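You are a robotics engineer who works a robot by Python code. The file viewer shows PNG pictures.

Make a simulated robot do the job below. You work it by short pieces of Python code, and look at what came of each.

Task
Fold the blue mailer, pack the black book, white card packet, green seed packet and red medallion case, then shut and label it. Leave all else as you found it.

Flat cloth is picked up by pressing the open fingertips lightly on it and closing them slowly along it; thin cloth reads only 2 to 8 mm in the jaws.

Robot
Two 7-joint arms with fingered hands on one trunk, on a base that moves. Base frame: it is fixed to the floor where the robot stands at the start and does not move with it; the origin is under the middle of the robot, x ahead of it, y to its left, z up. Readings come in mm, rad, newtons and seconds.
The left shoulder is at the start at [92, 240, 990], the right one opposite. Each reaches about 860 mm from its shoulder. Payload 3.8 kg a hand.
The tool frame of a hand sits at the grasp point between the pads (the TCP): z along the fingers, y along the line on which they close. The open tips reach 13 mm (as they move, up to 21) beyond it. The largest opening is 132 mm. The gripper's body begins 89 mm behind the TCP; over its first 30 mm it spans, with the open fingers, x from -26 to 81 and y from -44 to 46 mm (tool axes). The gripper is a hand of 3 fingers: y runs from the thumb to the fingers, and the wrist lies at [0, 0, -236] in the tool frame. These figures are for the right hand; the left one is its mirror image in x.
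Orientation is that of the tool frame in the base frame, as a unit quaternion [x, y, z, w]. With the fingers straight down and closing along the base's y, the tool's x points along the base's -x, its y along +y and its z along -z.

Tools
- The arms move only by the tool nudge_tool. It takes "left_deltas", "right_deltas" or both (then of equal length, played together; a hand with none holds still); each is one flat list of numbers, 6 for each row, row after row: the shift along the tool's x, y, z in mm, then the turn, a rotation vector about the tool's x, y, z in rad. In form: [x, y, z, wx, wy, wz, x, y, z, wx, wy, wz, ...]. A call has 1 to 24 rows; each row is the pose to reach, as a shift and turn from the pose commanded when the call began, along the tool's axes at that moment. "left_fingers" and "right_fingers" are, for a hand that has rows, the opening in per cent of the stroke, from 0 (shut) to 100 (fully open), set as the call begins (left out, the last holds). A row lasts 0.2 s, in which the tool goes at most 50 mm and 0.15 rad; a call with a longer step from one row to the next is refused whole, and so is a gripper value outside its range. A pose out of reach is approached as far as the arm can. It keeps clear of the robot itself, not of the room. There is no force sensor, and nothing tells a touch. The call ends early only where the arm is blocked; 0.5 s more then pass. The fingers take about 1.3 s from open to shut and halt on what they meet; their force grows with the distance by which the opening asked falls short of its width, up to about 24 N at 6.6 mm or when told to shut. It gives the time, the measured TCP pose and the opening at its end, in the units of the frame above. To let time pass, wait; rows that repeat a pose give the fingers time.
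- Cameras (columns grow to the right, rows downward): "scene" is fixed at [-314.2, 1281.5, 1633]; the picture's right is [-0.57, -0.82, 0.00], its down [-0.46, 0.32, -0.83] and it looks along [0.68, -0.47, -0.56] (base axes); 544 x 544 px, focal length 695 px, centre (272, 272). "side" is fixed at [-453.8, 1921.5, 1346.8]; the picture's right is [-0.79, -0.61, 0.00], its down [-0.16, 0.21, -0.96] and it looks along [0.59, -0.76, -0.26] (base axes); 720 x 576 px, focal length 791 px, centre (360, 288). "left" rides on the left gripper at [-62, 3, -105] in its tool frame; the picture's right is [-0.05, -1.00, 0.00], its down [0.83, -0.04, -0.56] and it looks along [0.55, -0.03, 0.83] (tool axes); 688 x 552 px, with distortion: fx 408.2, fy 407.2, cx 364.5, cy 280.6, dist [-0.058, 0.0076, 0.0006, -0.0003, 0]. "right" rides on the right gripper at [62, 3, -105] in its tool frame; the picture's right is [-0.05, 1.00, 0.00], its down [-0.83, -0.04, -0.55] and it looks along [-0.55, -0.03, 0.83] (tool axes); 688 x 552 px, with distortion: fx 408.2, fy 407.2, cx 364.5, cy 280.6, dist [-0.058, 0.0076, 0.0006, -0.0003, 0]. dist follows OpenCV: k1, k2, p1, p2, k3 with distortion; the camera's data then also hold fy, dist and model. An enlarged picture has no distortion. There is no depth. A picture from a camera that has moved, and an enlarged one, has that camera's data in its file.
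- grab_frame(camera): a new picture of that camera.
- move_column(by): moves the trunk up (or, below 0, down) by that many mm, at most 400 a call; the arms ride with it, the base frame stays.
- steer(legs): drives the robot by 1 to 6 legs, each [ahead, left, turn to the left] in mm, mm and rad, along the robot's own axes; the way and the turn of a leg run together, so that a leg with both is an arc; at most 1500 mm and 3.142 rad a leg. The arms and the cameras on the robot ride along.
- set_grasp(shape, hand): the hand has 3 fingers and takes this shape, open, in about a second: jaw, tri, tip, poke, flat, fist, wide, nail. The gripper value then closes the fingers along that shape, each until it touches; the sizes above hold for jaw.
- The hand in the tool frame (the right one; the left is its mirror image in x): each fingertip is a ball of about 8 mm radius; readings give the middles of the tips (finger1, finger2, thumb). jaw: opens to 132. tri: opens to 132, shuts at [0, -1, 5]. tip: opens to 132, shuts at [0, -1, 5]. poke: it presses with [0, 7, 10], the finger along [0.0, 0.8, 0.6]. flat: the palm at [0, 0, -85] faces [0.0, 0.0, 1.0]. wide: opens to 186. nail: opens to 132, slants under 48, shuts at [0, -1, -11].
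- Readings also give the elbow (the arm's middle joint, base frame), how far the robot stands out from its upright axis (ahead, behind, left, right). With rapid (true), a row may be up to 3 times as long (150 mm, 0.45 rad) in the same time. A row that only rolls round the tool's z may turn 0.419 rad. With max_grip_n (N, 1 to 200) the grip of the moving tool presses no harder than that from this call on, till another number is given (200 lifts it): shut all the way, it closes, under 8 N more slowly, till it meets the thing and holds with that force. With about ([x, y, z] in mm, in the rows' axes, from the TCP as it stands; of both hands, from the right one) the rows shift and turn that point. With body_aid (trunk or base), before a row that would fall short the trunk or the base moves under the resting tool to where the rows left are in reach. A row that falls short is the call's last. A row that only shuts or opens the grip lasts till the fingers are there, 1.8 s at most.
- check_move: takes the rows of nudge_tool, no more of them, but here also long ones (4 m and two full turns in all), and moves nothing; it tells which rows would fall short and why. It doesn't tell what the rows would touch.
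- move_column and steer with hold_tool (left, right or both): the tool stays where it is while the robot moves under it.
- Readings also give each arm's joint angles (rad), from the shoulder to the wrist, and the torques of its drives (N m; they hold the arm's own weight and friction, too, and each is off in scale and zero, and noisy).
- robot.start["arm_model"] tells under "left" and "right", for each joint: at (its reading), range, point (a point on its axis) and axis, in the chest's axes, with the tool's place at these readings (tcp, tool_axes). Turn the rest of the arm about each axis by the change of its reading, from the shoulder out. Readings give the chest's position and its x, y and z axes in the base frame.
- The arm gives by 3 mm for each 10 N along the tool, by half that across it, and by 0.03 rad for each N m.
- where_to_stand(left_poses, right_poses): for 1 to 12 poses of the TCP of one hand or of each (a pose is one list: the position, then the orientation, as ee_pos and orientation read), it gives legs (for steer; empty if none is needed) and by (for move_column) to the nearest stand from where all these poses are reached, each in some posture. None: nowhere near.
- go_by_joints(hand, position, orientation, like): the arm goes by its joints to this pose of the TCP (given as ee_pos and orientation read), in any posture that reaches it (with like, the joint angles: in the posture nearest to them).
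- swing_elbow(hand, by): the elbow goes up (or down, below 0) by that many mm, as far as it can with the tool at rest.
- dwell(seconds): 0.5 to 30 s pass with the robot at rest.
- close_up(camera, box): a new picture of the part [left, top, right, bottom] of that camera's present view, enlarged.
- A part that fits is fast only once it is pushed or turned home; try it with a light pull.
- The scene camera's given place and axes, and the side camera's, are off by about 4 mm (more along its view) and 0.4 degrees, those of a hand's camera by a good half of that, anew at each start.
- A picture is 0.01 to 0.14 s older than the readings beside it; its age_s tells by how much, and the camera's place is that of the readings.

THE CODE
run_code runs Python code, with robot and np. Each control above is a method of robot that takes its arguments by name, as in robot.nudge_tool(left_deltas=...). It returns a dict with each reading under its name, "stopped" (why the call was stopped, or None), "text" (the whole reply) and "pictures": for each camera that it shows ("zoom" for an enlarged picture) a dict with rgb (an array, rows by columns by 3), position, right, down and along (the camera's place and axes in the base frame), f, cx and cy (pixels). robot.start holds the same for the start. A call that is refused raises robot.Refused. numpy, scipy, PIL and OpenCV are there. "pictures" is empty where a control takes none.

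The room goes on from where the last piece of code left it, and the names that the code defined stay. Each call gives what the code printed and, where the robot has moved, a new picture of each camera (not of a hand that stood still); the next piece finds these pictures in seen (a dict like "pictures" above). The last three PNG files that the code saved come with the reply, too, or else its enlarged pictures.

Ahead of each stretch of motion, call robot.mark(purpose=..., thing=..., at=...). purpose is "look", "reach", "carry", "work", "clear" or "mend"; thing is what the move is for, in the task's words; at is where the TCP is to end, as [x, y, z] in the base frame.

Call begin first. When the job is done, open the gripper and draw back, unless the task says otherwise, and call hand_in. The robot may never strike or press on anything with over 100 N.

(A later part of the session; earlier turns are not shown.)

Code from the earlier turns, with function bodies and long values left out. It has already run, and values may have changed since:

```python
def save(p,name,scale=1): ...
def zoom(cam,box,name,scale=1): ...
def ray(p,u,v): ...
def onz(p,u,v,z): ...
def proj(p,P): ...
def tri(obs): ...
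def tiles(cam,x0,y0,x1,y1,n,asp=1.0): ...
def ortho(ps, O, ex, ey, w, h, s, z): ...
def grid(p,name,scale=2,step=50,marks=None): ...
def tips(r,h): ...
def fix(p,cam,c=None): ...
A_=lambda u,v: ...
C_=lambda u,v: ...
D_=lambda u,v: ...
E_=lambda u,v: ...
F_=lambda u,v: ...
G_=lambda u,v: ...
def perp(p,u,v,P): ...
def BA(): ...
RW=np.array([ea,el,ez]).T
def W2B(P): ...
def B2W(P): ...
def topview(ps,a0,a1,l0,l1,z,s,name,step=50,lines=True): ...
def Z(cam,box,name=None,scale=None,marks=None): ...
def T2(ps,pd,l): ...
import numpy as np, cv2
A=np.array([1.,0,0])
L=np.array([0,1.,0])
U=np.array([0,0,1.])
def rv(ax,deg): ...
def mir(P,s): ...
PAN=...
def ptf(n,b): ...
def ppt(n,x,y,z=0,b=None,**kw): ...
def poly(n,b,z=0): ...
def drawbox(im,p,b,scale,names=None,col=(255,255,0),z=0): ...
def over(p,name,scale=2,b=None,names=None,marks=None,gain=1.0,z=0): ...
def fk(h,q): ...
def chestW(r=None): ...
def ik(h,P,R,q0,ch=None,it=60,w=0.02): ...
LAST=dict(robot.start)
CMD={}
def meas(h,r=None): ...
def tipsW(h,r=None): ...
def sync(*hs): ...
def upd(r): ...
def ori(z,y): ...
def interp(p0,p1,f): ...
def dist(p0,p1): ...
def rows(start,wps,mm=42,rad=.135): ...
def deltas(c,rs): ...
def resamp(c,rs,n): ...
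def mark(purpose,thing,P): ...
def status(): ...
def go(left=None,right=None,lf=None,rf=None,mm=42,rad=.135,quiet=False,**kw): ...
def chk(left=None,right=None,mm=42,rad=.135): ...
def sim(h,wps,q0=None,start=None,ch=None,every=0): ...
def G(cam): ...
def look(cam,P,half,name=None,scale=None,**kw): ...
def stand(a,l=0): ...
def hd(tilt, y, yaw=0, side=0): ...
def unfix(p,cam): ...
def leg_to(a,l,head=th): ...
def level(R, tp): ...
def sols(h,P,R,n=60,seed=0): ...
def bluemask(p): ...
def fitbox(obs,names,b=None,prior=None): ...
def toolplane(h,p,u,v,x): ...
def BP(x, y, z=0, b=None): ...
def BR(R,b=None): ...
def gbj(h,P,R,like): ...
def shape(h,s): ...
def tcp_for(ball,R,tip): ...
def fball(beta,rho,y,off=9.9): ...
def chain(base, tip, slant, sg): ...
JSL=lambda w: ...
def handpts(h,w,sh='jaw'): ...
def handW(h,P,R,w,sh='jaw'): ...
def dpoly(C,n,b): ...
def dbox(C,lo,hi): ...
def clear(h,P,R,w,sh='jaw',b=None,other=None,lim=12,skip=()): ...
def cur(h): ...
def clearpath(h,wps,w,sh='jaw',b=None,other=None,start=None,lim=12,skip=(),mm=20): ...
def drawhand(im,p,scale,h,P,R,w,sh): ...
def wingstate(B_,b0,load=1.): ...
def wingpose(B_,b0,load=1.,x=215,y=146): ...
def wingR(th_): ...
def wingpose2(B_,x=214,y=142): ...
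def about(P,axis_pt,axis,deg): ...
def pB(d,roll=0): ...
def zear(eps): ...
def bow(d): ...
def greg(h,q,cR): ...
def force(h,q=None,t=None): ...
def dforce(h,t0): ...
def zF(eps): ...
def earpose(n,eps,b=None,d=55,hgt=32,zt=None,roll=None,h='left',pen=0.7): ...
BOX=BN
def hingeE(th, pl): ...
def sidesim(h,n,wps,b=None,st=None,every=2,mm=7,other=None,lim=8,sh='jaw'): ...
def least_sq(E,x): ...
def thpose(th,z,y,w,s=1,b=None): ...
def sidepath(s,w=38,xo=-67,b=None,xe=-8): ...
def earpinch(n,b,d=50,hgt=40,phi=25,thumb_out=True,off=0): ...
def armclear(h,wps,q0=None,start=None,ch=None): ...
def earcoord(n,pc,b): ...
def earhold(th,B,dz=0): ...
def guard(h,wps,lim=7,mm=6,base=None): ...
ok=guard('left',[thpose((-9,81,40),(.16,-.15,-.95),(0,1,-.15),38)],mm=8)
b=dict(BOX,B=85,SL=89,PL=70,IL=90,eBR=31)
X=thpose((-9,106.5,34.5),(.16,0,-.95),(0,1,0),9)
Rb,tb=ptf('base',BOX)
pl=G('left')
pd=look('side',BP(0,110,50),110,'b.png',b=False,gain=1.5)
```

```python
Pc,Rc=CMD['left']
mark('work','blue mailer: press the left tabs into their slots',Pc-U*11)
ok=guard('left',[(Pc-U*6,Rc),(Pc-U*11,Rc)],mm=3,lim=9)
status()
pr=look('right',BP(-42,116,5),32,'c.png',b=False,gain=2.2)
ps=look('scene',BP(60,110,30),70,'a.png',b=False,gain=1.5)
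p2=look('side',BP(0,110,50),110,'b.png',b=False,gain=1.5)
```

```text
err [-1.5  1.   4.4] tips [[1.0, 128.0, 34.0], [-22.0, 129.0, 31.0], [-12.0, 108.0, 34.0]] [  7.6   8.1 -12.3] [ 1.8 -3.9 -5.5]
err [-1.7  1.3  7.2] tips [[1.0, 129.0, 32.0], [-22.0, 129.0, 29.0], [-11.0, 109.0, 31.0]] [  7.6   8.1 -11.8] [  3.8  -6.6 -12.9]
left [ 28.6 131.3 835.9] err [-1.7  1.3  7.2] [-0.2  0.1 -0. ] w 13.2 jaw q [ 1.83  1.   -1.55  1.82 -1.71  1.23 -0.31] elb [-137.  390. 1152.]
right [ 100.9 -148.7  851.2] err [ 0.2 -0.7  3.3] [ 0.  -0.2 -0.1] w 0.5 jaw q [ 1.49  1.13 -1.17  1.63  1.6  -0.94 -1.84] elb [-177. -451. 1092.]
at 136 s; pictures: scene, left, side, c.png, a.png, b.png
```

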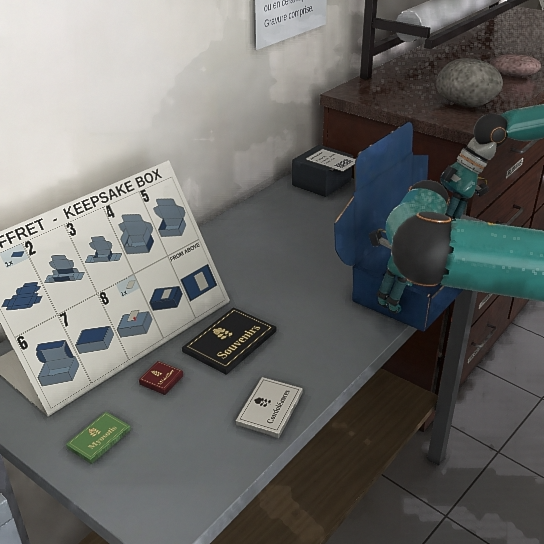

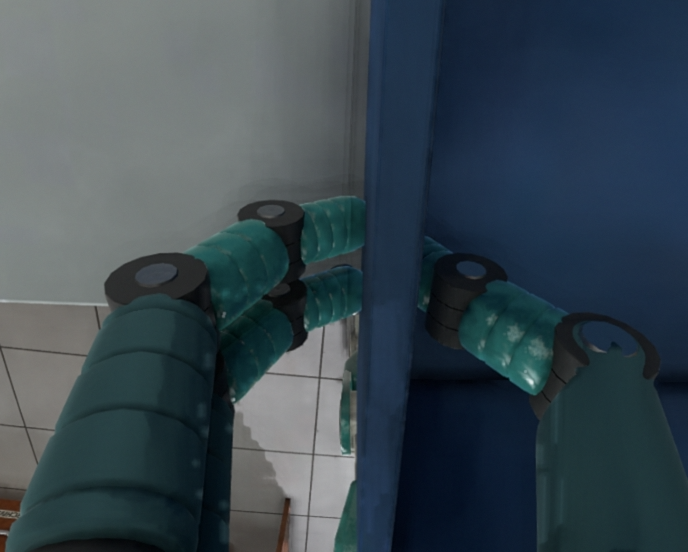

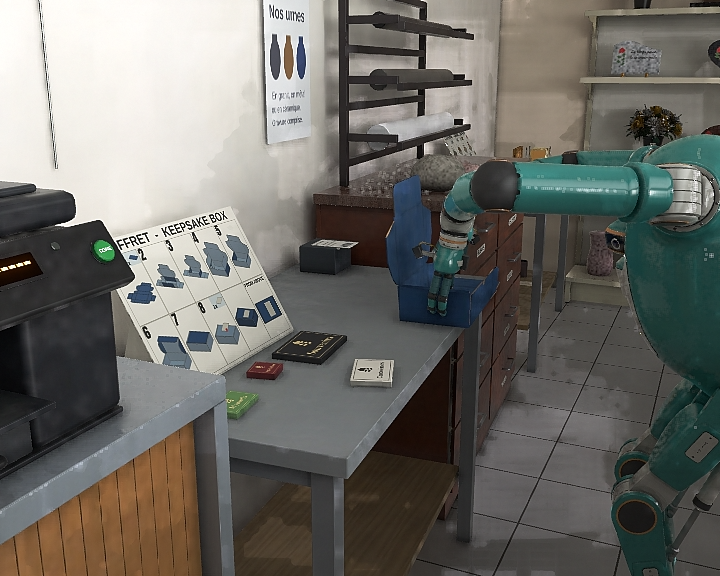

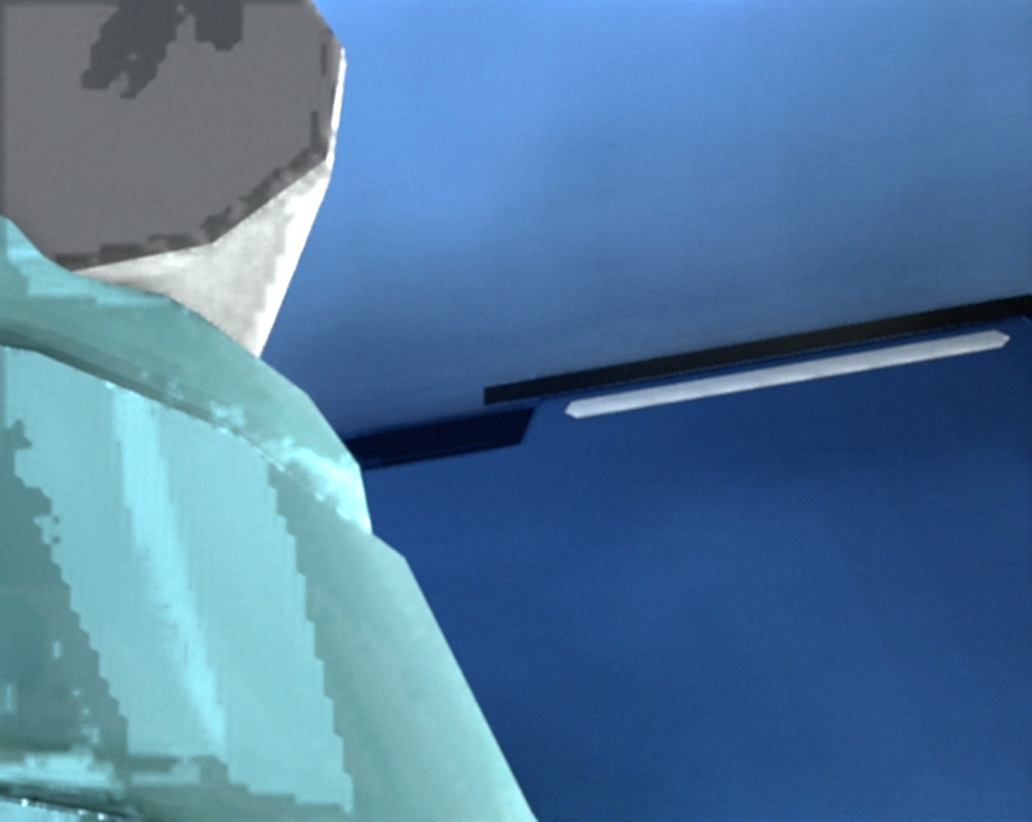

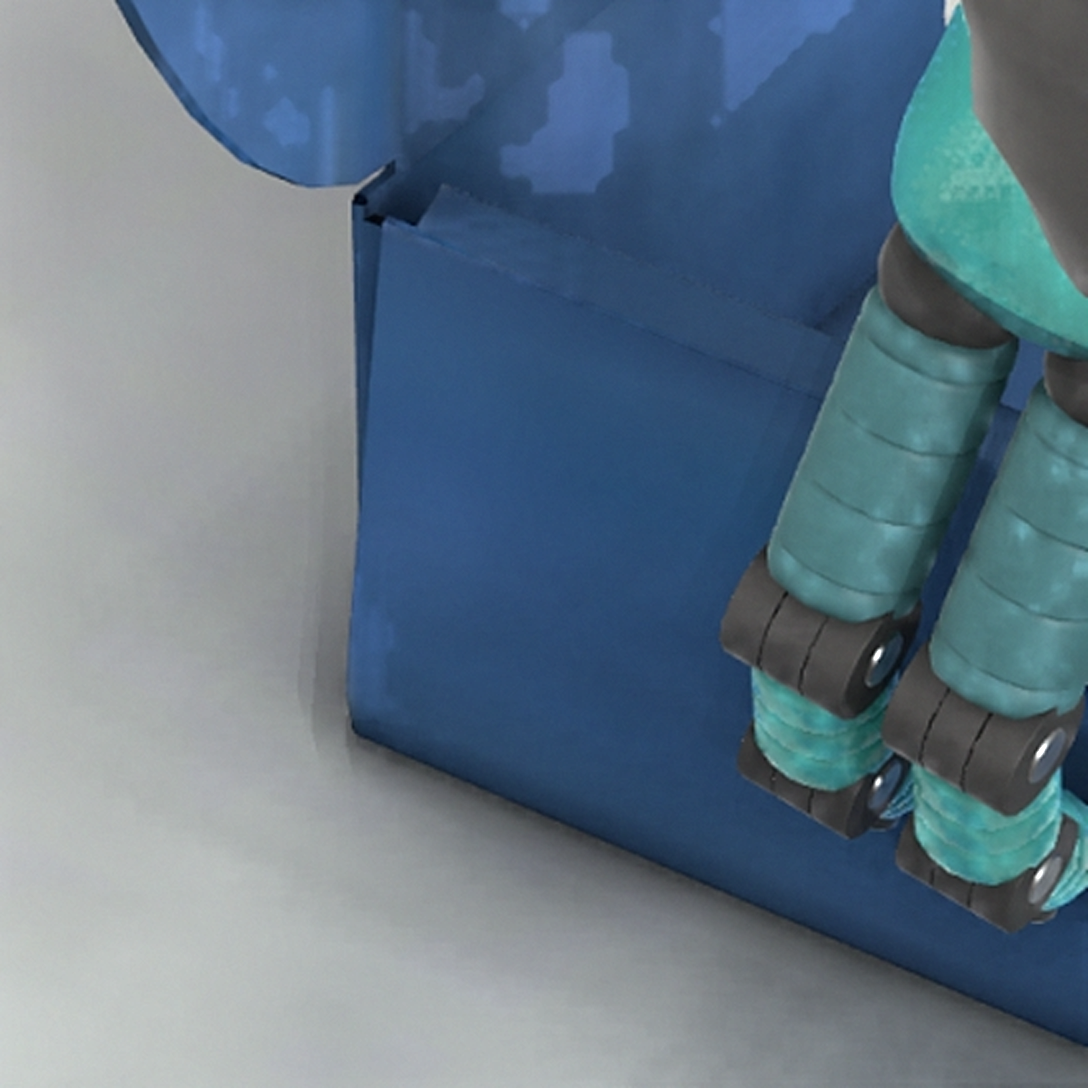

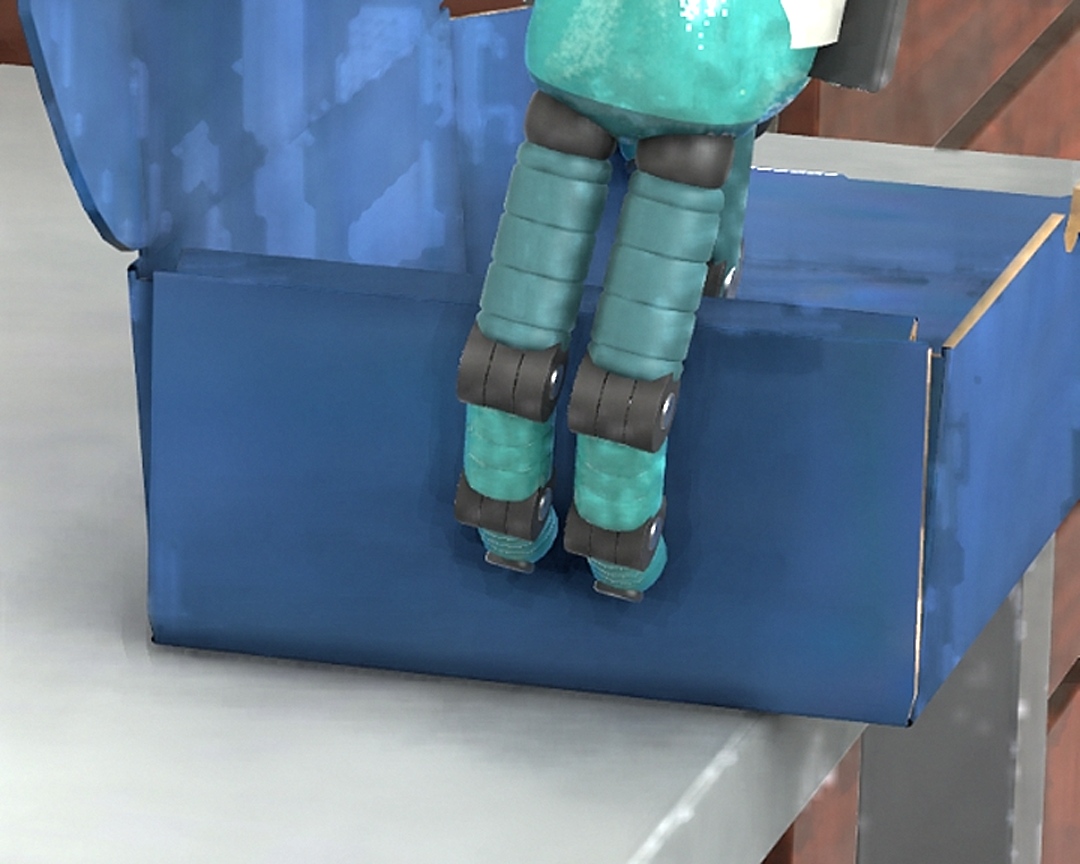

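```python
pl=G('left');P,R=meas('left')
def hubs(pl,P,R,pts):
    for nm,u,v,x in pts:
        o,d=ray(pl,u/1.5,v/1.5);o=(B2W(o)-P)@R;d=(RW.T@d)@R;print(nm,(o+d*(x-o[0])/d[0]).round(1))
# pixel places taken from earlier pictures (camera is fixed to the hand)
print('w38');hubs(pl,P,R,[('fd',307,315,-21.5),('fm',138,424,-23),('td',780,405,-9.5),('tm',976,517,-11)])
print('w25');hubs(pl,P,R,[('fd',351,315,-21.5),('fm',181,415,-23),('td',757,405,-9.5),('tm',953,517,-11)])
print('w9');hubs(pl,P,R,[('fd',404,316,-21.5),('fm',232,411,-23),('td',711,403,-9.5),('tm',915,507,-11)])
pr=G('right');P,R=meas('right')
print('w79');hubs(pr,P,R,[('fd',895,327,21.5),('td',231,421,9.5),('tm',55,565,11)])
print('w1');hubs(pr,P,R,[('fd',702,322,21.5),('fm',872,421,23),('td',440,403,9.5),('tm',252,502,11)])
for w in (38,9,79): print(w,np.round(chain((31,-89),(w/2+8.3,5),JSL(w),1),1).tolist())
```

```text
w38
fd [-21.5  40.3 -19.1]
fm [-23.   47.5 -51. ]
td [ -9.5 -34.1 -19.1]
tm [-11.  -50.7 -46.8]
w25
fd [-21.5  33.8 -18.4]
fm [-23.   43.8 -49. ]
td [ -9.5 -30.2 -19.5]
tm [-11.  -47.5 -46.9]
w9
fd [-21.5  26.  -18. ]
fm [-23.   38.8 -47.8]
td [ -9.5 -22.6 -19.5]
tm [-11.  -43.2 -45.2]
w79
fd [ 21.5  52.9 -18.1]
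td [  9.5 -53.9 -18.1]
tm [ 11.  -61.4 -51.8]
w1
fd [ 21.5  24.2 -13.7]
fm [ 23.   37.  -45.1]
td [  9.5 -18.8 -15.3]
tm [ 11.  -40.3 -41. ]
38 [[31.0, -89.0], [49.1, -42.4], [26.7, -17.4], [27.3, 5.0]]
9 [[31.0, -89.0], [37.9, -39.5], [12.7, -17.4], [12.8, 5.0]]
79 [[31.0, -89.0], [59.8, -48.2], [46.6, -17.4], [47.8, 5.0]]
at 136 s; pictures: none, as the robot has not moved
```

```python
def chain(base,tip,slant,sg):
    ln=22.4 if slant>60 else 25.5
    s=np.radians(slant);d=np.array(tip,float)-ln*np.array([-sg*np.sin(s),np.cos(s)]);b=np.array(base,float);v=d-b
    l1,l2=(50,33.5) if slant>60 else (45,31.5)
    D=min(np.linalg.norm(v),l1+l2-.1);u=v/np.linalg.norm(v)
    x=(l1**2-l2**2+D*D)/(2*D);hh=np.sqrt(max(l1**2-x*x,0));n=np.array([u[1],-u[0]])*sg
    return [b,b+u*x+n*hh,d,np.array(tip,float)]
JSL=lambda w:31*(1-w/132)
for w in (38,9,79,132): print(w,np.round(chain((31,-89),(w/2+8.3,5),JSL(w),1),1).tolist())
pr=G('right')
obs=[(p2,1.5,153,641,'SL',(80.4,123,-1.4)),(p2,1.5,910,725,'SL',(-80.4,123,-1.4)),(p2,1.5,929,348,'SL',(-80.4,202.8,-1.4)),(p2,1.5,154,272,'SL',(80.4,202.8,-1.4)),(p2,1.5,128,268,'B',(156.7,121,-1.4)),(p2,1.5,946,347,'F',(-156.6,121,0)),
(ps,2,353,731,'SL',(80.4,123,-1.4)),(ps,2,383,222,'SL',(80.4,202.8,-1.4)),(ps,2,353,200,'B',(156.7,121,-1.4)),(ps,2,443,183,'PL',(76.4,208.6,-1.4))]
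over(pr,'c.png',1.5,b=dict(BOX,eBR=31,B=85),gain=1.3)
```

```text
38 [[31.0, -89.0], [48.9, -47.7], [36.9, -18.6], [27.3, 5.0]]
9 [[31.0, -89.0], [40.2, -45.0], [25.1, -17.3], [12.8, 5.0]]
79 [[31.0, -89.0], [55.6, -51.3], [53.3, -19.9], [47.8, 5.0]]
132 [[31.0, -89.0], [56.6, -52.0], [74.3, -20.5], [74.3, 5.0]]
at 136 s; pictures: c.png
```

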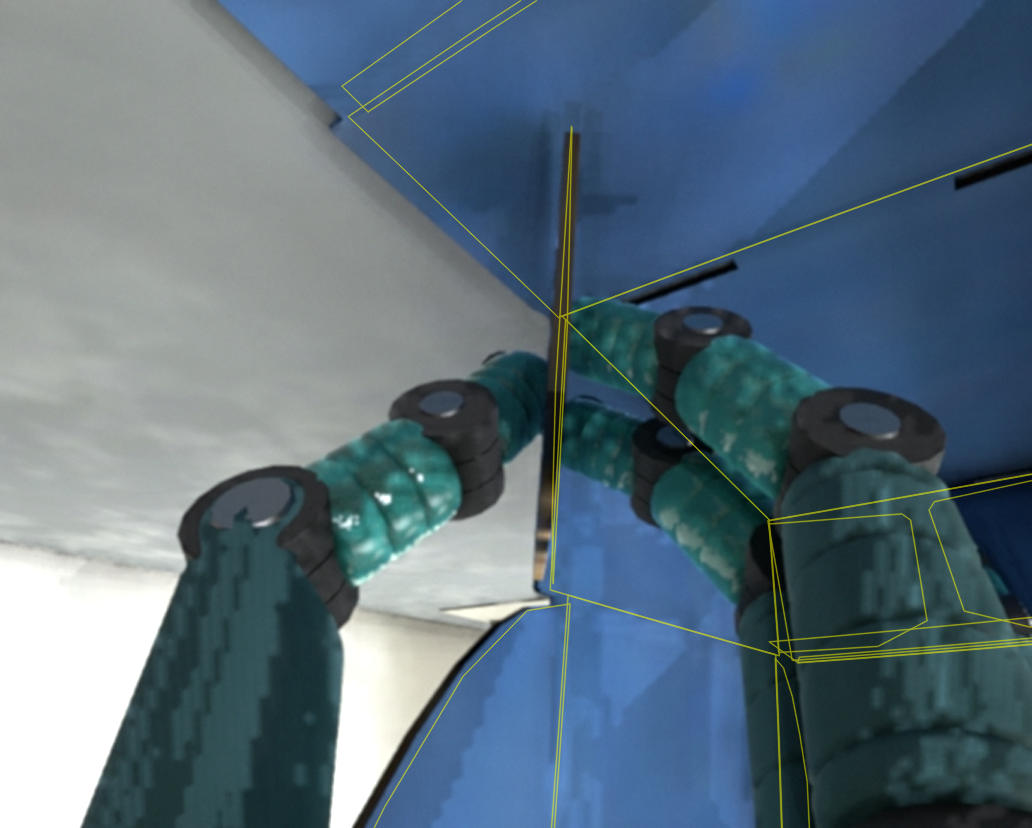

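```python
obs+=[(pr,1.5,330,125,'SR',(80.4,-202.8,1.4)),(pr,1.5,956,184,'base',(-25,-116.6,1.4)),(pr,1.5,736,265,'base',(25,-116.6,1.4)),(pr,1.5,572,133,'eBR',(86,-194.8,0))]
b=fitbox(obs,['a','l','yaw','SL','PL','B','F','eBR'],b=dict(BOX,PL=65,eBR=31,B=85));b['IL']=270-b['SL']-b['PL'];b.update(eBL=90,eFL=90);BOX.update(b)
T=tipsW('right');pc=(T[2]+(T[0]+T[1])/2)/2;print(earcoord('eBR',pc,BOX))
def earpush(n,th,w,d=50,hgt=45,phi=25,lag=0,b=None,tilt=0):
    # jaw loosely round the ear, thumb on its outer face; hand turned by th-lag
    b=dict(b or BOX);sx=1 if n[1]=='B' else -1;sy=1 if n[2]=='L' else -1
    b[n]=th;ball=ppt(n,sx*(79.2+hgt),sy*(119.8+d),-9.4,b=b);bb=dict(b);bb[n]=th-lag;bb[n[1]]=90
    R=earpinch(n,bb,d,hgt,phi)[1];R=R@rv([1,0,0],tilt)
    return ball-R@np.array([0,-(w/2+8.6),4.3]),R,b
wq=10
EP=[earpush('eBR',th,wq,d,45,phi,lag) for th,d,phi,lag in ((45,46,28,3),(65,49,26,4),(85,52,24,5),(105,54,22,8),(122,55,22,12),(136,55,22,16))]
for P,R,b in EP: print(b['eBR'],P.round(0),clear('right',P,R,wq,b=b,other=cur('left'),lim=20))
q=armclear('right',EP)
```

```text
{'a': 40.4, 'l': 8.0, 'yaw': 1.2, 'SL': 88.0, 'PL': 64.7, 'B': 84.8, 'F': 87.5, 'eBR': 34.6} res [1.  1.9 1.4 0.9 0.5 0.3 1.3 0.4 0.4 0.6 1.2 0.8 1.5 0.1]
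(np.float64(43.60901217490944), np.float64(44.383555203927926), np.float64(36.300159829874104))
45 [  90. -142.  853.] ['eBR:thT -1']
65 [  78. -129.  855.] ['eBR:thT -1']
85 [  71. -112.  856.] ['eBR:thT -1']
105 [ 71. -93. 856.] ['eBR:thT -1']
122 [ 77. -77. 856.] ['eBR:thT -1']
136 [ 86. -65. 855.] ['B:f2T 12', 'lid:f2m 14', 'eBR:thT -1']
arm-cabinet (np.float64(43.0), array([  95., -145.,  851.]), array([-178., -451., 1097.])) worst 0.0 margins [1.2  1.05 1.23 0.64 1.35 0.44 1.36] q [ 1.77  0.65 -1.34  1.55  1.13 -1.56  0.23]
at 136 s; pictures: none, as the robot has not moved
```

```python
def mind(h,P,R,w,sh,b,other,skip=()):
    C,r_,N=handW(h,P,R,w,sh);o={}
    for n in PAN:
        if n in skip: continue
        o[n]=(dpoly(C,n,b)-r_).min()
    C2,r2,N2=handW('right' if h=='left' else 'left',*other);oh=(np.linalg.norm(C[:,None]-C2,axis=-1)-r2-r_[:,None]).min()
    k=min(o,key=o.get);return round(oh,0),k,round(o[k],0)
oth=(*meas('left'),9,'jaw');res=[]
for x in (-66,-58,40,50,58):
  for tilt in (35,45,55):
    for az in (-20,0,20,40):
      for roll in (0,90,-90):
        z=rv(U,-az)@np.array([0,np.sin(np.radians(tilt)),-np.cos(np.radians(tilt))]);R=BR(ori(z,U)@rv([0,0,1],roll))
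        tp=np.array([[12,8.3,5],[-12,8.3,5],[0,-8.6,4.3]]);i=(tp@R.T)[:,2].argmin();ball=ppt('PL',x,207.5,0)+U*9.9;P=ball-R@tp[i]
        m=mind('right',P,R,0,'jaw',BOX,oth,skip=('PL','IL','SL','eFL','eBL'))
        res.append((min(m[0],m[2]*3),x,tilt,az,roll,i,m))
res.sort(key=lambda r:-r[0])
for r in res[:25]: print(r)
```

```text
(np.float64(-2.0), -66, 55, 40, -90, np.int64(0), (np.float64(-2.0), 'F', np.float64(11.0)))
(np.float64(-2.0), 50, 55, 0, 90, np.int64(1), (np.float64(-2.0), 'lid', np.float64(-0.0)))
(np.float64(-3.0), 50, 55, 20, -90, np.int64(0), (np.float64(2.0), 'lid', np.float64(-1.0)))
(np.float64(-3.0), 58, 35, 20, 90, np.int64(1), (np.float64(-3.0), 'lid', np.float64(-1.0)))
(np.float64(-4.0), -66, 55, 40, 90, np.int64(1), (np.float64(-4.0), 'F', np.float64(12.0)))
(np.float64(-5.0), 40, 55, 0, 0, np.int64(2), (np.float64(-5.0), 'lid', np.float64(9.0)))
(np.float64(-5.0), 58, 45, 20, 90, np.int64(1), (np.float64(-5.0), 'lid', np.float64(2.0)))
(np.float64(-6.0), -66, 45, 40, -90, np.int64(0), (np.float64(-6.0), 'F', np.float64(12.0)))
(np.float64(-6.0), -66, 55, 40, 0, np.int64(2), (np.float64(-6.0), 'F', np.float64(4.0)))
(np.float64(-6.0), -58, 55, 40, -90, np.int64(0), (np.float64(-6.0), 'F', np.float64(15.0)))
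(np.float64(-6.0), 40, 55, 20, 0, np.int64(2), (np.float64(-6.0), 'wL', np.float64(25.0)))
(np.float64(-6.0), 50, 45, 0, 90, np.int64(1), (np.float64(-6.0), 'lid', np.float64(1.0)))
(np.float64(-7.0), 50, 35, 0, 90, np.int64(1), (np.float64(-7.0), 'lid', np.float64(1.0)))
(np.float64(-8.0), 40, 35, 20, -90, np.int64(0), (np.float64(-8.0), 'lid', np.float64(4.0)))
(np.float64(-8.0), 40, 45, 20, -90, np.int64(0), (np.float64(-8.0), 'lid', np.float64(7.0)))
(np.float64(-8.0), 40, 55, 20, -90, np.int64(0), (np.float64(-8.0), 'lid', np.float64(8.0)))
(np.float64(-8.0), 40, 55, 40, 0, np.int64(2), (np.float64(-8.0), 'wL', np.float64(24.0)))
(np.float64(-8.0), 50, 55, 0, 0, np.int64(2), (np.float64(-8.0), 'lid', np.float64(-1.0)))
(np.float64(-8.0), 58, 45, 40, -90, np.int64(0), (np.float64(-8.0), 'lid', np.float64(2.0)))
(np.float64(-8.0), 58, 55, 20, 90, np.int64(1), (np.float64(-8.0), 'lid', np.float64(5.0)))
(np.float64(-9.0), -66, 45, 40, 90, np.int64(1), (np.float64(-9.0), 'F', np.float64(12.0)))
(np.float64(-9.0), -66, 55, 20, 0, np.int64(2), (np.float64(-9.0), 'F', np.float64(6.0)))
(np.float64(-9.0), -66, 55, 20, -90, np.int64(0), (np.float64(-9.0), 'F', np.float64(12.0)))
(np.float64(-9.0), 50, 45, 20, -90, np.int64(0), (np.float64(1.0), 'lid', np.float64(-3.0)))
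(np.float64(-9.0), 58, 55, 40, -90, np.int64(0), (np.float64(-9.0), 'wL', np.float64(4.0)))
at 136 s; pictures: none, as the robot has not moved
```

```python
Pm,Rm=meas('left');T=tipsW('left');pcL=(T[2]+(T[0]+T[1])/2)/2
def leanL(deg,out=0,base=None):
    P,R=base or (Pm,Rm);Q=rv(BR(np.eye(3))[:,0],-out)@rv(BR(np.eye(3))[:,1],-deg);return pcL+Q@(P-pcL),Q@R
for deg,out_ in ((25,0),(30,6),(35,6)):
    X=leanL(deg,out_);print(deg,X[1][:,2].round(2),clear('left',*X,9,lim=15,skip=('SL','IL','eFL','eBL')));sim('left',[X])
X=leanL(30,6);oth=(*X,9,'jaw');res=[]
for x in (25,35,45,55):
  for tilt in (15,25,35,45):
    for az in (-20,0,20,40):
      for roll in (0,90,-90):
        z=rv(U,-az)@np.array([0,np.sin(np.radians(tilt)),-np.cos(np.radians(tilt))]);R=BR(ori(z,U)@rv([0,0,1],roll))
        tp=np.array([[12,8.3,5],[-12,8.3,5],[0,-8.6,4.3]]);i=(tp@R.T)[:,2].argmin();ball=ppt('PL',x,207.5,0)+U*9.9;P=ball-R@tp[i]
        m=mind('right',P,R,0,'jaw',BOX,oth,skip=('PL','IL','SL','eFL','eBL'))
        res.append((float(min(m[0],m[2]*2)),x,tilt,az,roll,int(i),float(m[0]),m[1],float(m[2])))
res.sort(key=lambda r:-r[0])
for r in res[:25]: print(r)
```

```text
25 [ 0.57  0.   -0.82] ['PL:palm 13']
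left rows 4 worst 0.0 margins [1.14 1.42 0.93 0.36 0.49 0.75 2.81] end q [ 1.78  1.05 -1.64  2.15 -2.37  1.25  0.17] elbow [-149.  405. 1140.]
30 [ 0.64 -0.08 -0.77] ['base:f2T 14', 'F:palm 13', 'PL:palm 9', 'table:f2T 13']
left rows 4 worst 0.0 margins [1.15 1.44 0.95 0.3  0.31 0.8  2.73] end q [ 1.7   1.1  -1.62  2.22 -2.55  1.21  0.27] elbow [-163.  425. 1125.]
35 [ 0.7  -0.07 -0.71] ['base:f2T 14', 'F:palm 7', 'PL:palm 6', 'table:f2T 12']
left rows 5 worst 0.0 margins [1.15 1.43 0.93 0.26 0.16 0.74 2.66] end q [ 1.66  1.08 -1.63  2.25 -2.7   1.27  0.34] elbow [-162.  424. 1114.]
(36.0, 45, 45, 20, 0, 2, 36.0, 'wL', 19.0)
(30.0, 35, 35, 20, 0, 2, 30.0, 'wL', 28.0)
(30.0, 35, 45, 0, 0, 2, 30.0, 'lid', 16.0)
(30.0, 35, 45, 0, 90, 1, 30.0, 'lid', 15.0)
(28.0, 35, 45, 20, 0, 2, 28.0, 'wL', 29.0)
(28.0, 45, 35, 20, 0, 2, 28.0, 'wL', 18.0)
(27.0, 35, 15, 0, 0, 2, 27.0, 'lid', 19.0)
(27.0, 35, 35, 0, 0, 2, 27.0, 'lid', 17.0)
(26.0, 35, 25, 0, 0, 2, 26.0, 'lid', 18.0)
(24.0, 25, 25, -20, 90, 1, 24.0, 'tuck', 20.0)
(24.0, 25, 45, 0, 90, 1, 24.0, 'lid', 25.0)
(22.0, 35, 25, -20, 90, 1, 28.0, 'tuck', 11.0)
(21.0, 25, 25, 20, 0, 2, 21.0, 'wL', 37.0)
(21.0, 25, 45, 0, 0, 2, 21.0, 'lid', 26.0)
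(21.0, 35, 25, 20, 0, 2, 21.0, 'wL', 27.0)
(21.0, 35, 35, 0, 90, 1, 21.0, 'lid', 16.0)
(20.0, 25, 35, 20, 0, 2, 20.0, 'wL', 38.0)
(20.0, 25, 45, 0, -90, 0, 22.0, 'lid', 10.0)
(20.0, 35, 15, -20, 90, 1, 20.0, 'wL', 14.0)
(20.0, 45, 25, 20, 0, 2, 20.0, 'wL', 17.0)
(20.0, 45, 35, 40, -90, 0, 20.0, 'lid', 12.0)
(19.0, 25, 45, 20, 0, 2, 19.0, 'wL', 39.0)
(19.0, 45, 45, 20, 90, 1, 19.0, 'lid', 15.0)
(18.0, 25, 35, 0, 90, 1, 18.0, 'lid', 26.0)
(18.0, 35, 15, -20, 0, 2, 18.0, 'wL', 14.0)
at 136 s; pictures: none, as the robot has not moved
```

```python
mark('work','blue mailer: fold the right back ear in',EP[-1][0])
go(right=[(CMD['right'][0]+U*2,CMD['right'][1])]+[(P,R,14) for P,R,b in EP],rf=8)
print(LAST['right_fingertips'])
b=dict(BOX,eBR=136)
pr=G('right');over(pr,'c.png',1.5,b=b,gain=1.3)
ps=look('scene',BP(30,0,60),200,'a.png',b=b,gain=1.3)
p2=look('side',BP(0,110,50),130,'b.png',b=b,gain=1.5)
```

```text
left [ 28.7 130.1 837.4] err [-1.6  0.1  8.7] [-0.2 -0.  -0.1] w 13.2 jaw q [ 1.86  1.   -1.57  1.83 -1.7   1.22 -0.3 ] elb [-137.  388. 1155.]
right [ 85.9 -64.3 857.9] err [0.1 1.  2.6] [-0.3 -0.   0. ] w 8.5 jaw q [ 1.73  0.64 -1.26  1.56  1.08 -1.63  0.21] elb [-103. -301. 1089.]
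[[12.2, 12.1, 5.4], [-11.8, 11.9, 5.7], [0.5, -10.7, 2.9]]
at 140 s; pictures: scene, right, side, c.png, a.png, b.png
```

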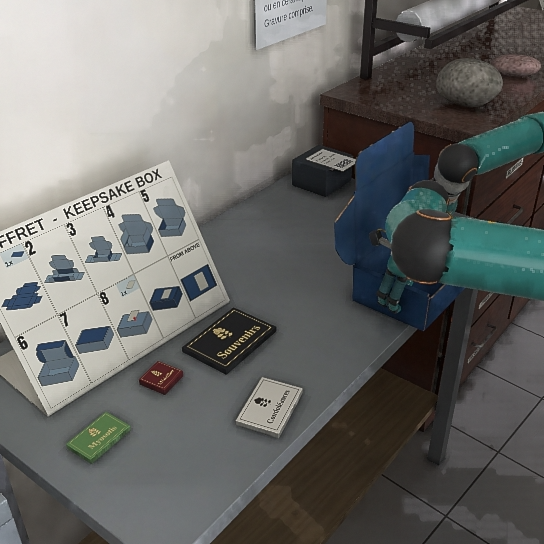

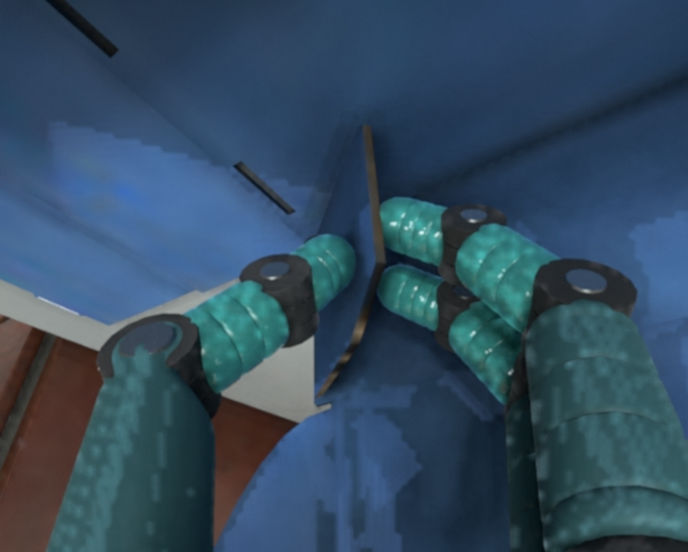

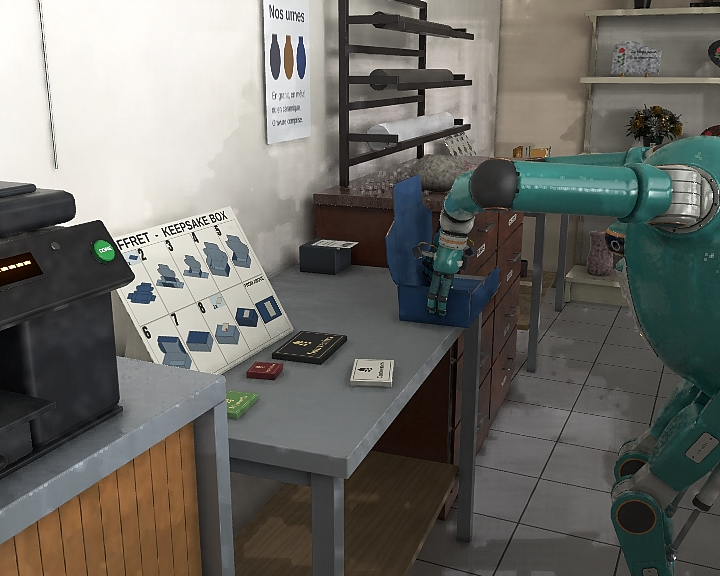

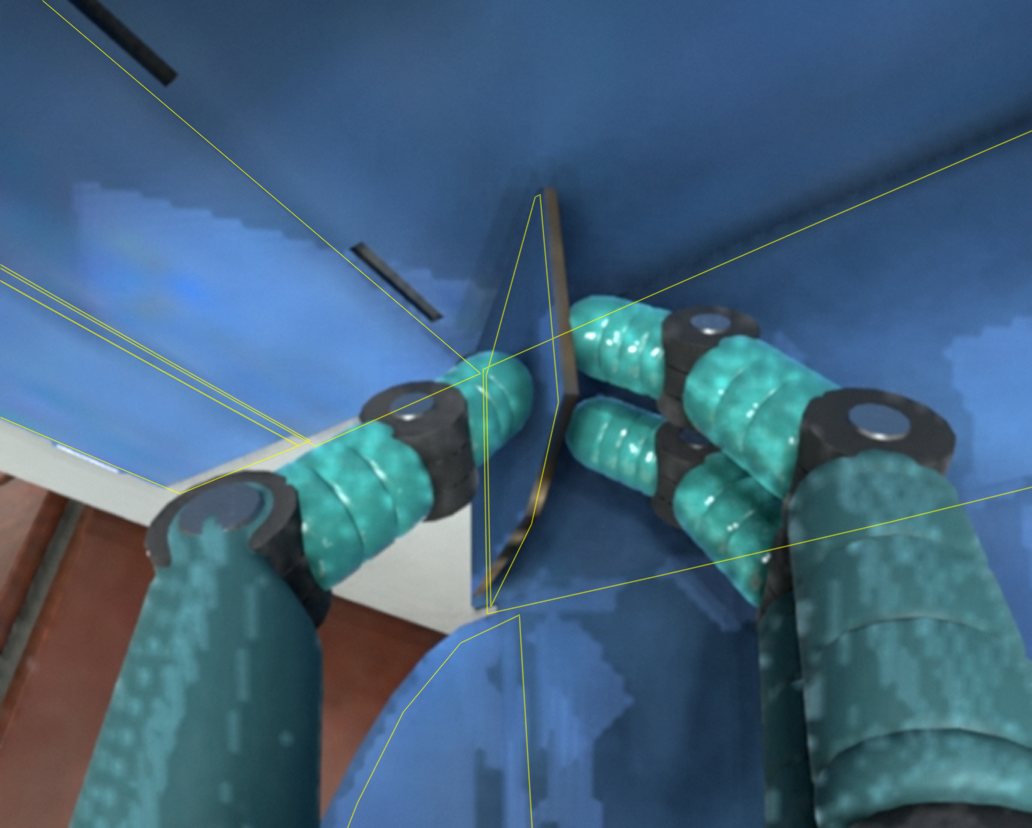

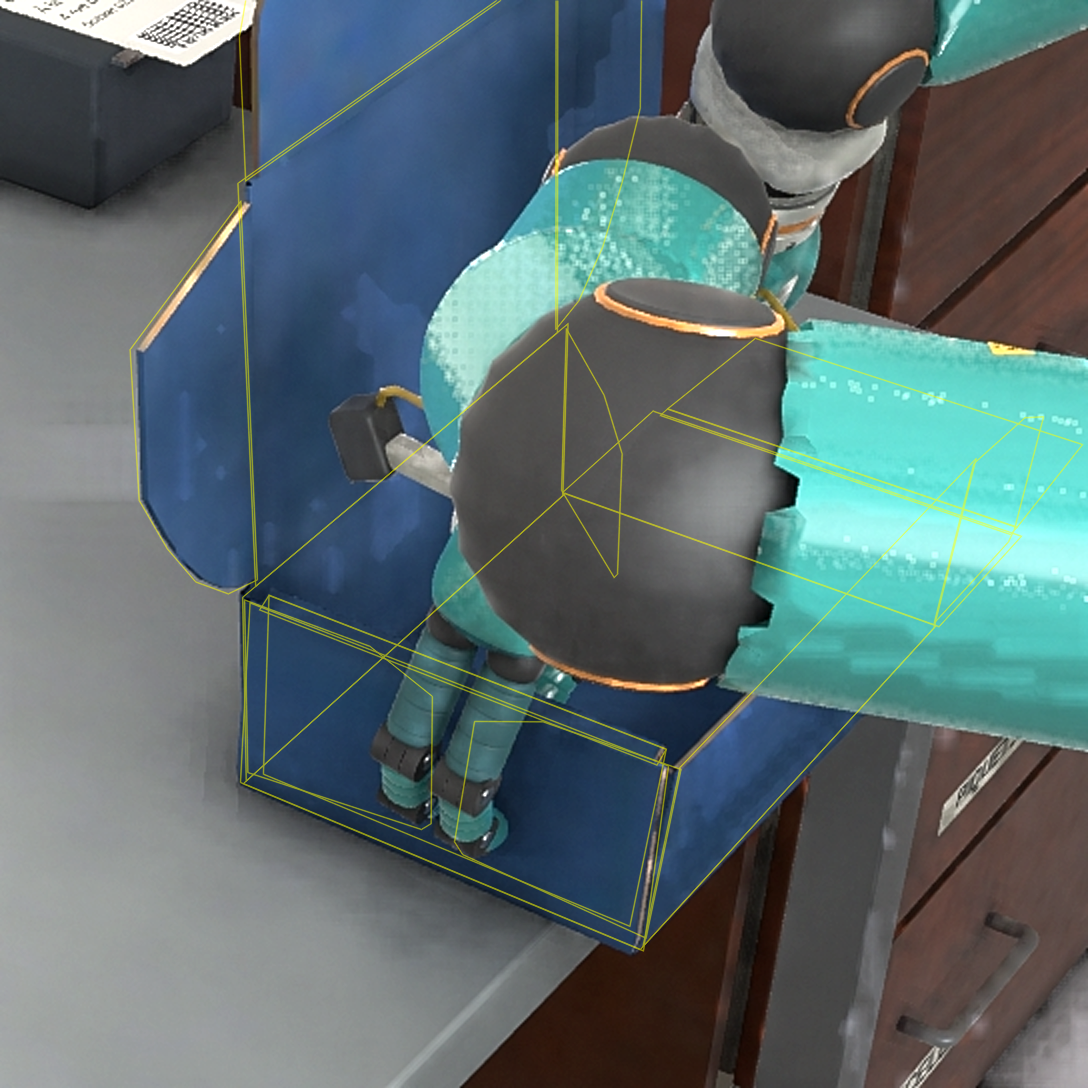

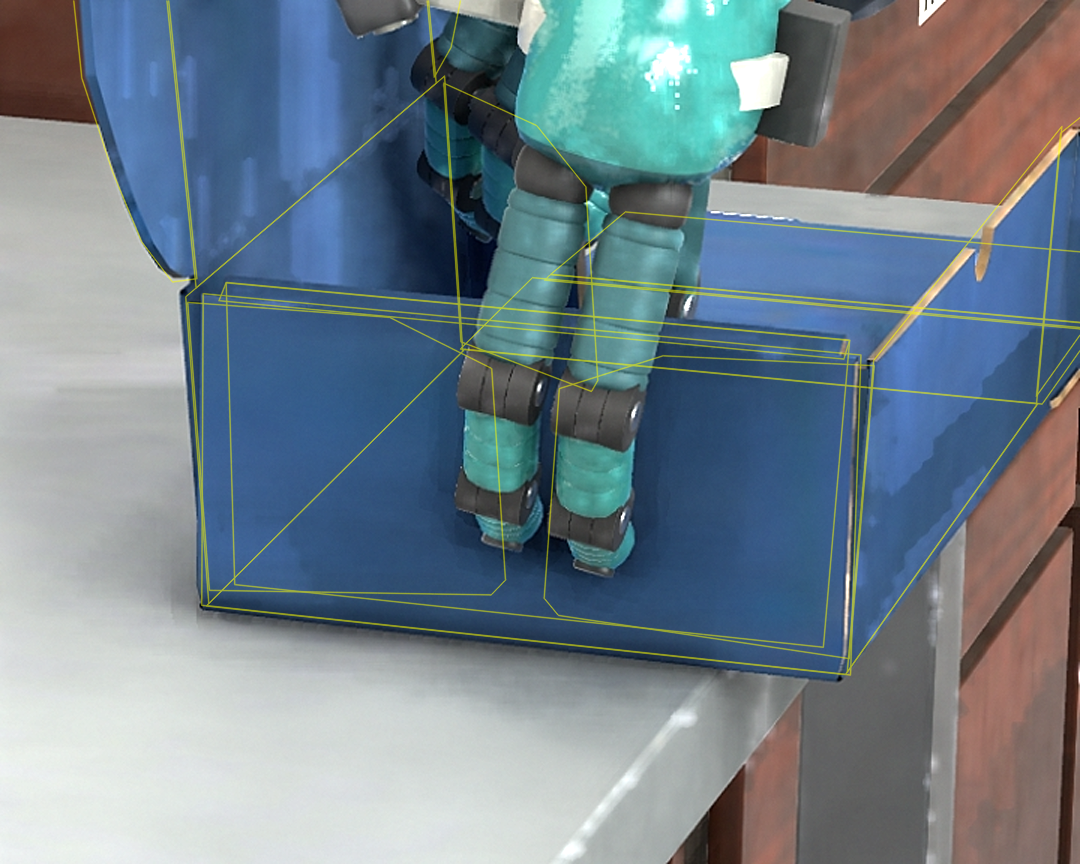

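```python
BOX.update(eBR=90,B=86,l=9,yaw=0.6,SL=89)
Pm,Rm=meas('left');T=tipsW('left');pcL=(T[2]+(T[0]+T[1])/2)/2;print(pcL,ppt('SL',-11,123+30,3.3))
Pc,Rc=CMD['left'];Q=rv(A,-4)@rv(L,-26);pcC=pcL+(Pc-Pm)
LL=(pcC+Q@(Pc-pcC)+U*1.5,Q@Rc);LLm=(pcL+Q@(Pm-pcL),Q@Rm)
z=rv(U,-12)@np.array([0,np.sin(np.radians(35)),-np.cos(np.radians(35))]);Rsp=BR(ori(z,U));tth=np.array([0,-8.6,4.3])
ball=ppt('IL',40,208,0)+U*9.9;ball[1]=pcL[1]-2.2;Psp=ball-Rsp@tth;print(ball)
e1=earpush('eBR',108,wq,54,58,22,9);e2=earpush('eBR',93,wq,54,88,22,3)
path1=[e1[:2],e2[:2]];mid_=(np.array([72,0,912.]),interp(e2[:2],(Psp,Rsp),.6)[1])
path2=[mid_,(Psp+np.array([0,-25,22]),Rsp),(Psp+U*12,Rsp)]
q=armclear('right',path1+path2);sim('left',[LL])
clearpath('right',path1,10,other=cur('left'),lim=12,skip=('eBR',))
clearpath('right',path2+[(Psp-U*4,Rsp)],2,other=(*LLm,9,'jaw'),start=path1[-1],lim=20)
print(clear('left',*LLm,9,lim=15,skip=('SL','IL','eFL','eBL')))
RS=rows(CMD['right'],path1+path2,400,1.0)
print(robot.check_move(right_deltas=deltas(CMD['right'],RS),left_deltas=deltas(CMD['left'],[CMD['left']]+[LL]*(len(RS)-1)))['text'])
```

```text
[ 29.30138882 128.15853624 834.66406246] [ 28.15166437 129.10229321 832.4530238 ]
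[ 79.16745676 125.95853624 893.60724271]
arm-cabinet (np.float64(108.0), array([ 77.,  70., 920.]), array([-104., -304., 1092.])) worst 0.0 margins [1.2  0.91 1.27 0.68 1.31 0.43 2.72] q [ 1.74  0.5  -1.09  1.3   1.54 -1.09 -0.27]
left rows 4 worst 0.0 margins [1.12 1.43 0.93 0.34 0.43 0.82 2.79] end q [ 1.76  1.09 -1.63  2.18 -2.43  1.18  0.21] elbow [-155.  417. 1132.]
   [ 71. -86. 900.] ['eBR:thT 14']
   [ 80. 130. 914.] ['eBL:thT 18', 'SL:thT 15', 'PL:thT 12', 'IL:thT 13', 'other cam:f1p 25']
   [ 80. 130. 898.] ['eBL:thT 3', 'SL:thT 1', 'PL:thT -4', 'IL:thT -3', 'other cam:f1p 26']
['PL:palm 14']
every row is in reach
left fingertips at the last pose, as now bent (base frame): [[440.0, 495.0, 834.0], [421.0, 488.0, 821.0], [436.0, 472.0, 830.0]]
right fingertips at the last pose, as now bent (base frame): [[469.0, 510.0, 919.0], [493.0, 512.0, 919.0], [483.0, 491.0, 908.0]]
at 140 s; pictures: scene, side
```

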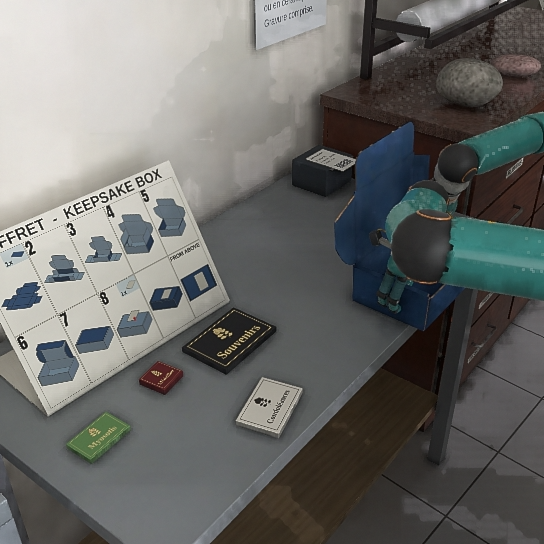

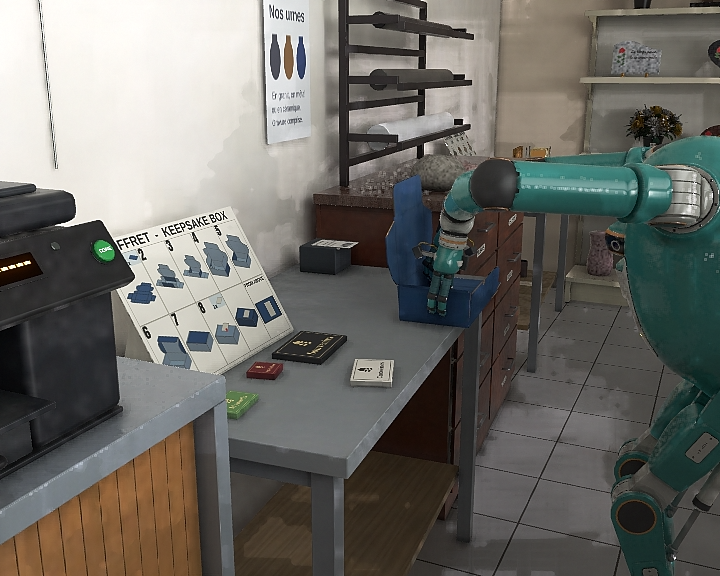

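```python
Q=rv(A,-1.5)@rv(L,-26);LL=(pcC+Q@(Pc-pcC)+U*1.0,Q@Rc)
mark('reach','blue mailer: left spine',Psp+U*12)
go(right=[(*path1[0],16),(*path1[1],18)],quiet=True)
RR=rows(CMD['right'],path2[:2]+[(*path2[2],14)]);LR=resamp(CMD['left'],rows(CMD['left'],[LL]),5);LR+= [LL]*(len(RR)-len(LR))
go(left=LR,right=RR,rf=0,mm=60,rad=.15)
print(tipsW('right').round(1),tipsW('left').round(1),force('left'))
t0R=np.array(LAST['right_joint torques'])
pr=G('right');over(pr,'c.png',1.5,gain=1.3)
pl=G('left');over(pl,'a.png',1.5,gain=1.3)
p2=look('side',BP(0,110,70),130,'b.png',gain=1.5)
```

```text
left [ 27.4 129.  834.2] err [-1.8 -1.1  5. ] [-0.1  0.  -0.3] w 13.5 jaw q [ 1.77  1.06 -1.63  2.18 -2.41  1.24  0.19] elb [-149.  413. 1133.]
right [ 78.8 130.9 918.3] err [-1.3  0.5  4.2] [-0.1 -0.1  0.1] w 0.0 jaw q [ 1.69  0.48 -1.    1.31  1.47 -1.15 -0.27] elb [-101. -254. 1066.]
[[ 68.1 137.1 916.5]
 [ 91.  131.2 917.1]
 [ 79.5 130.2 916.6]] [[ 40.1 137.5 838.2]
 [ 19.8 136.9 825.1]
 [ 28.5 117.2 833.9]] (array([-0.1, -1. , -5.3]), array([-0.14,  0.2 , -0.1 ]))
at 144 s; pictures: scene, right, left, side, c.png, a.png, b.png
```

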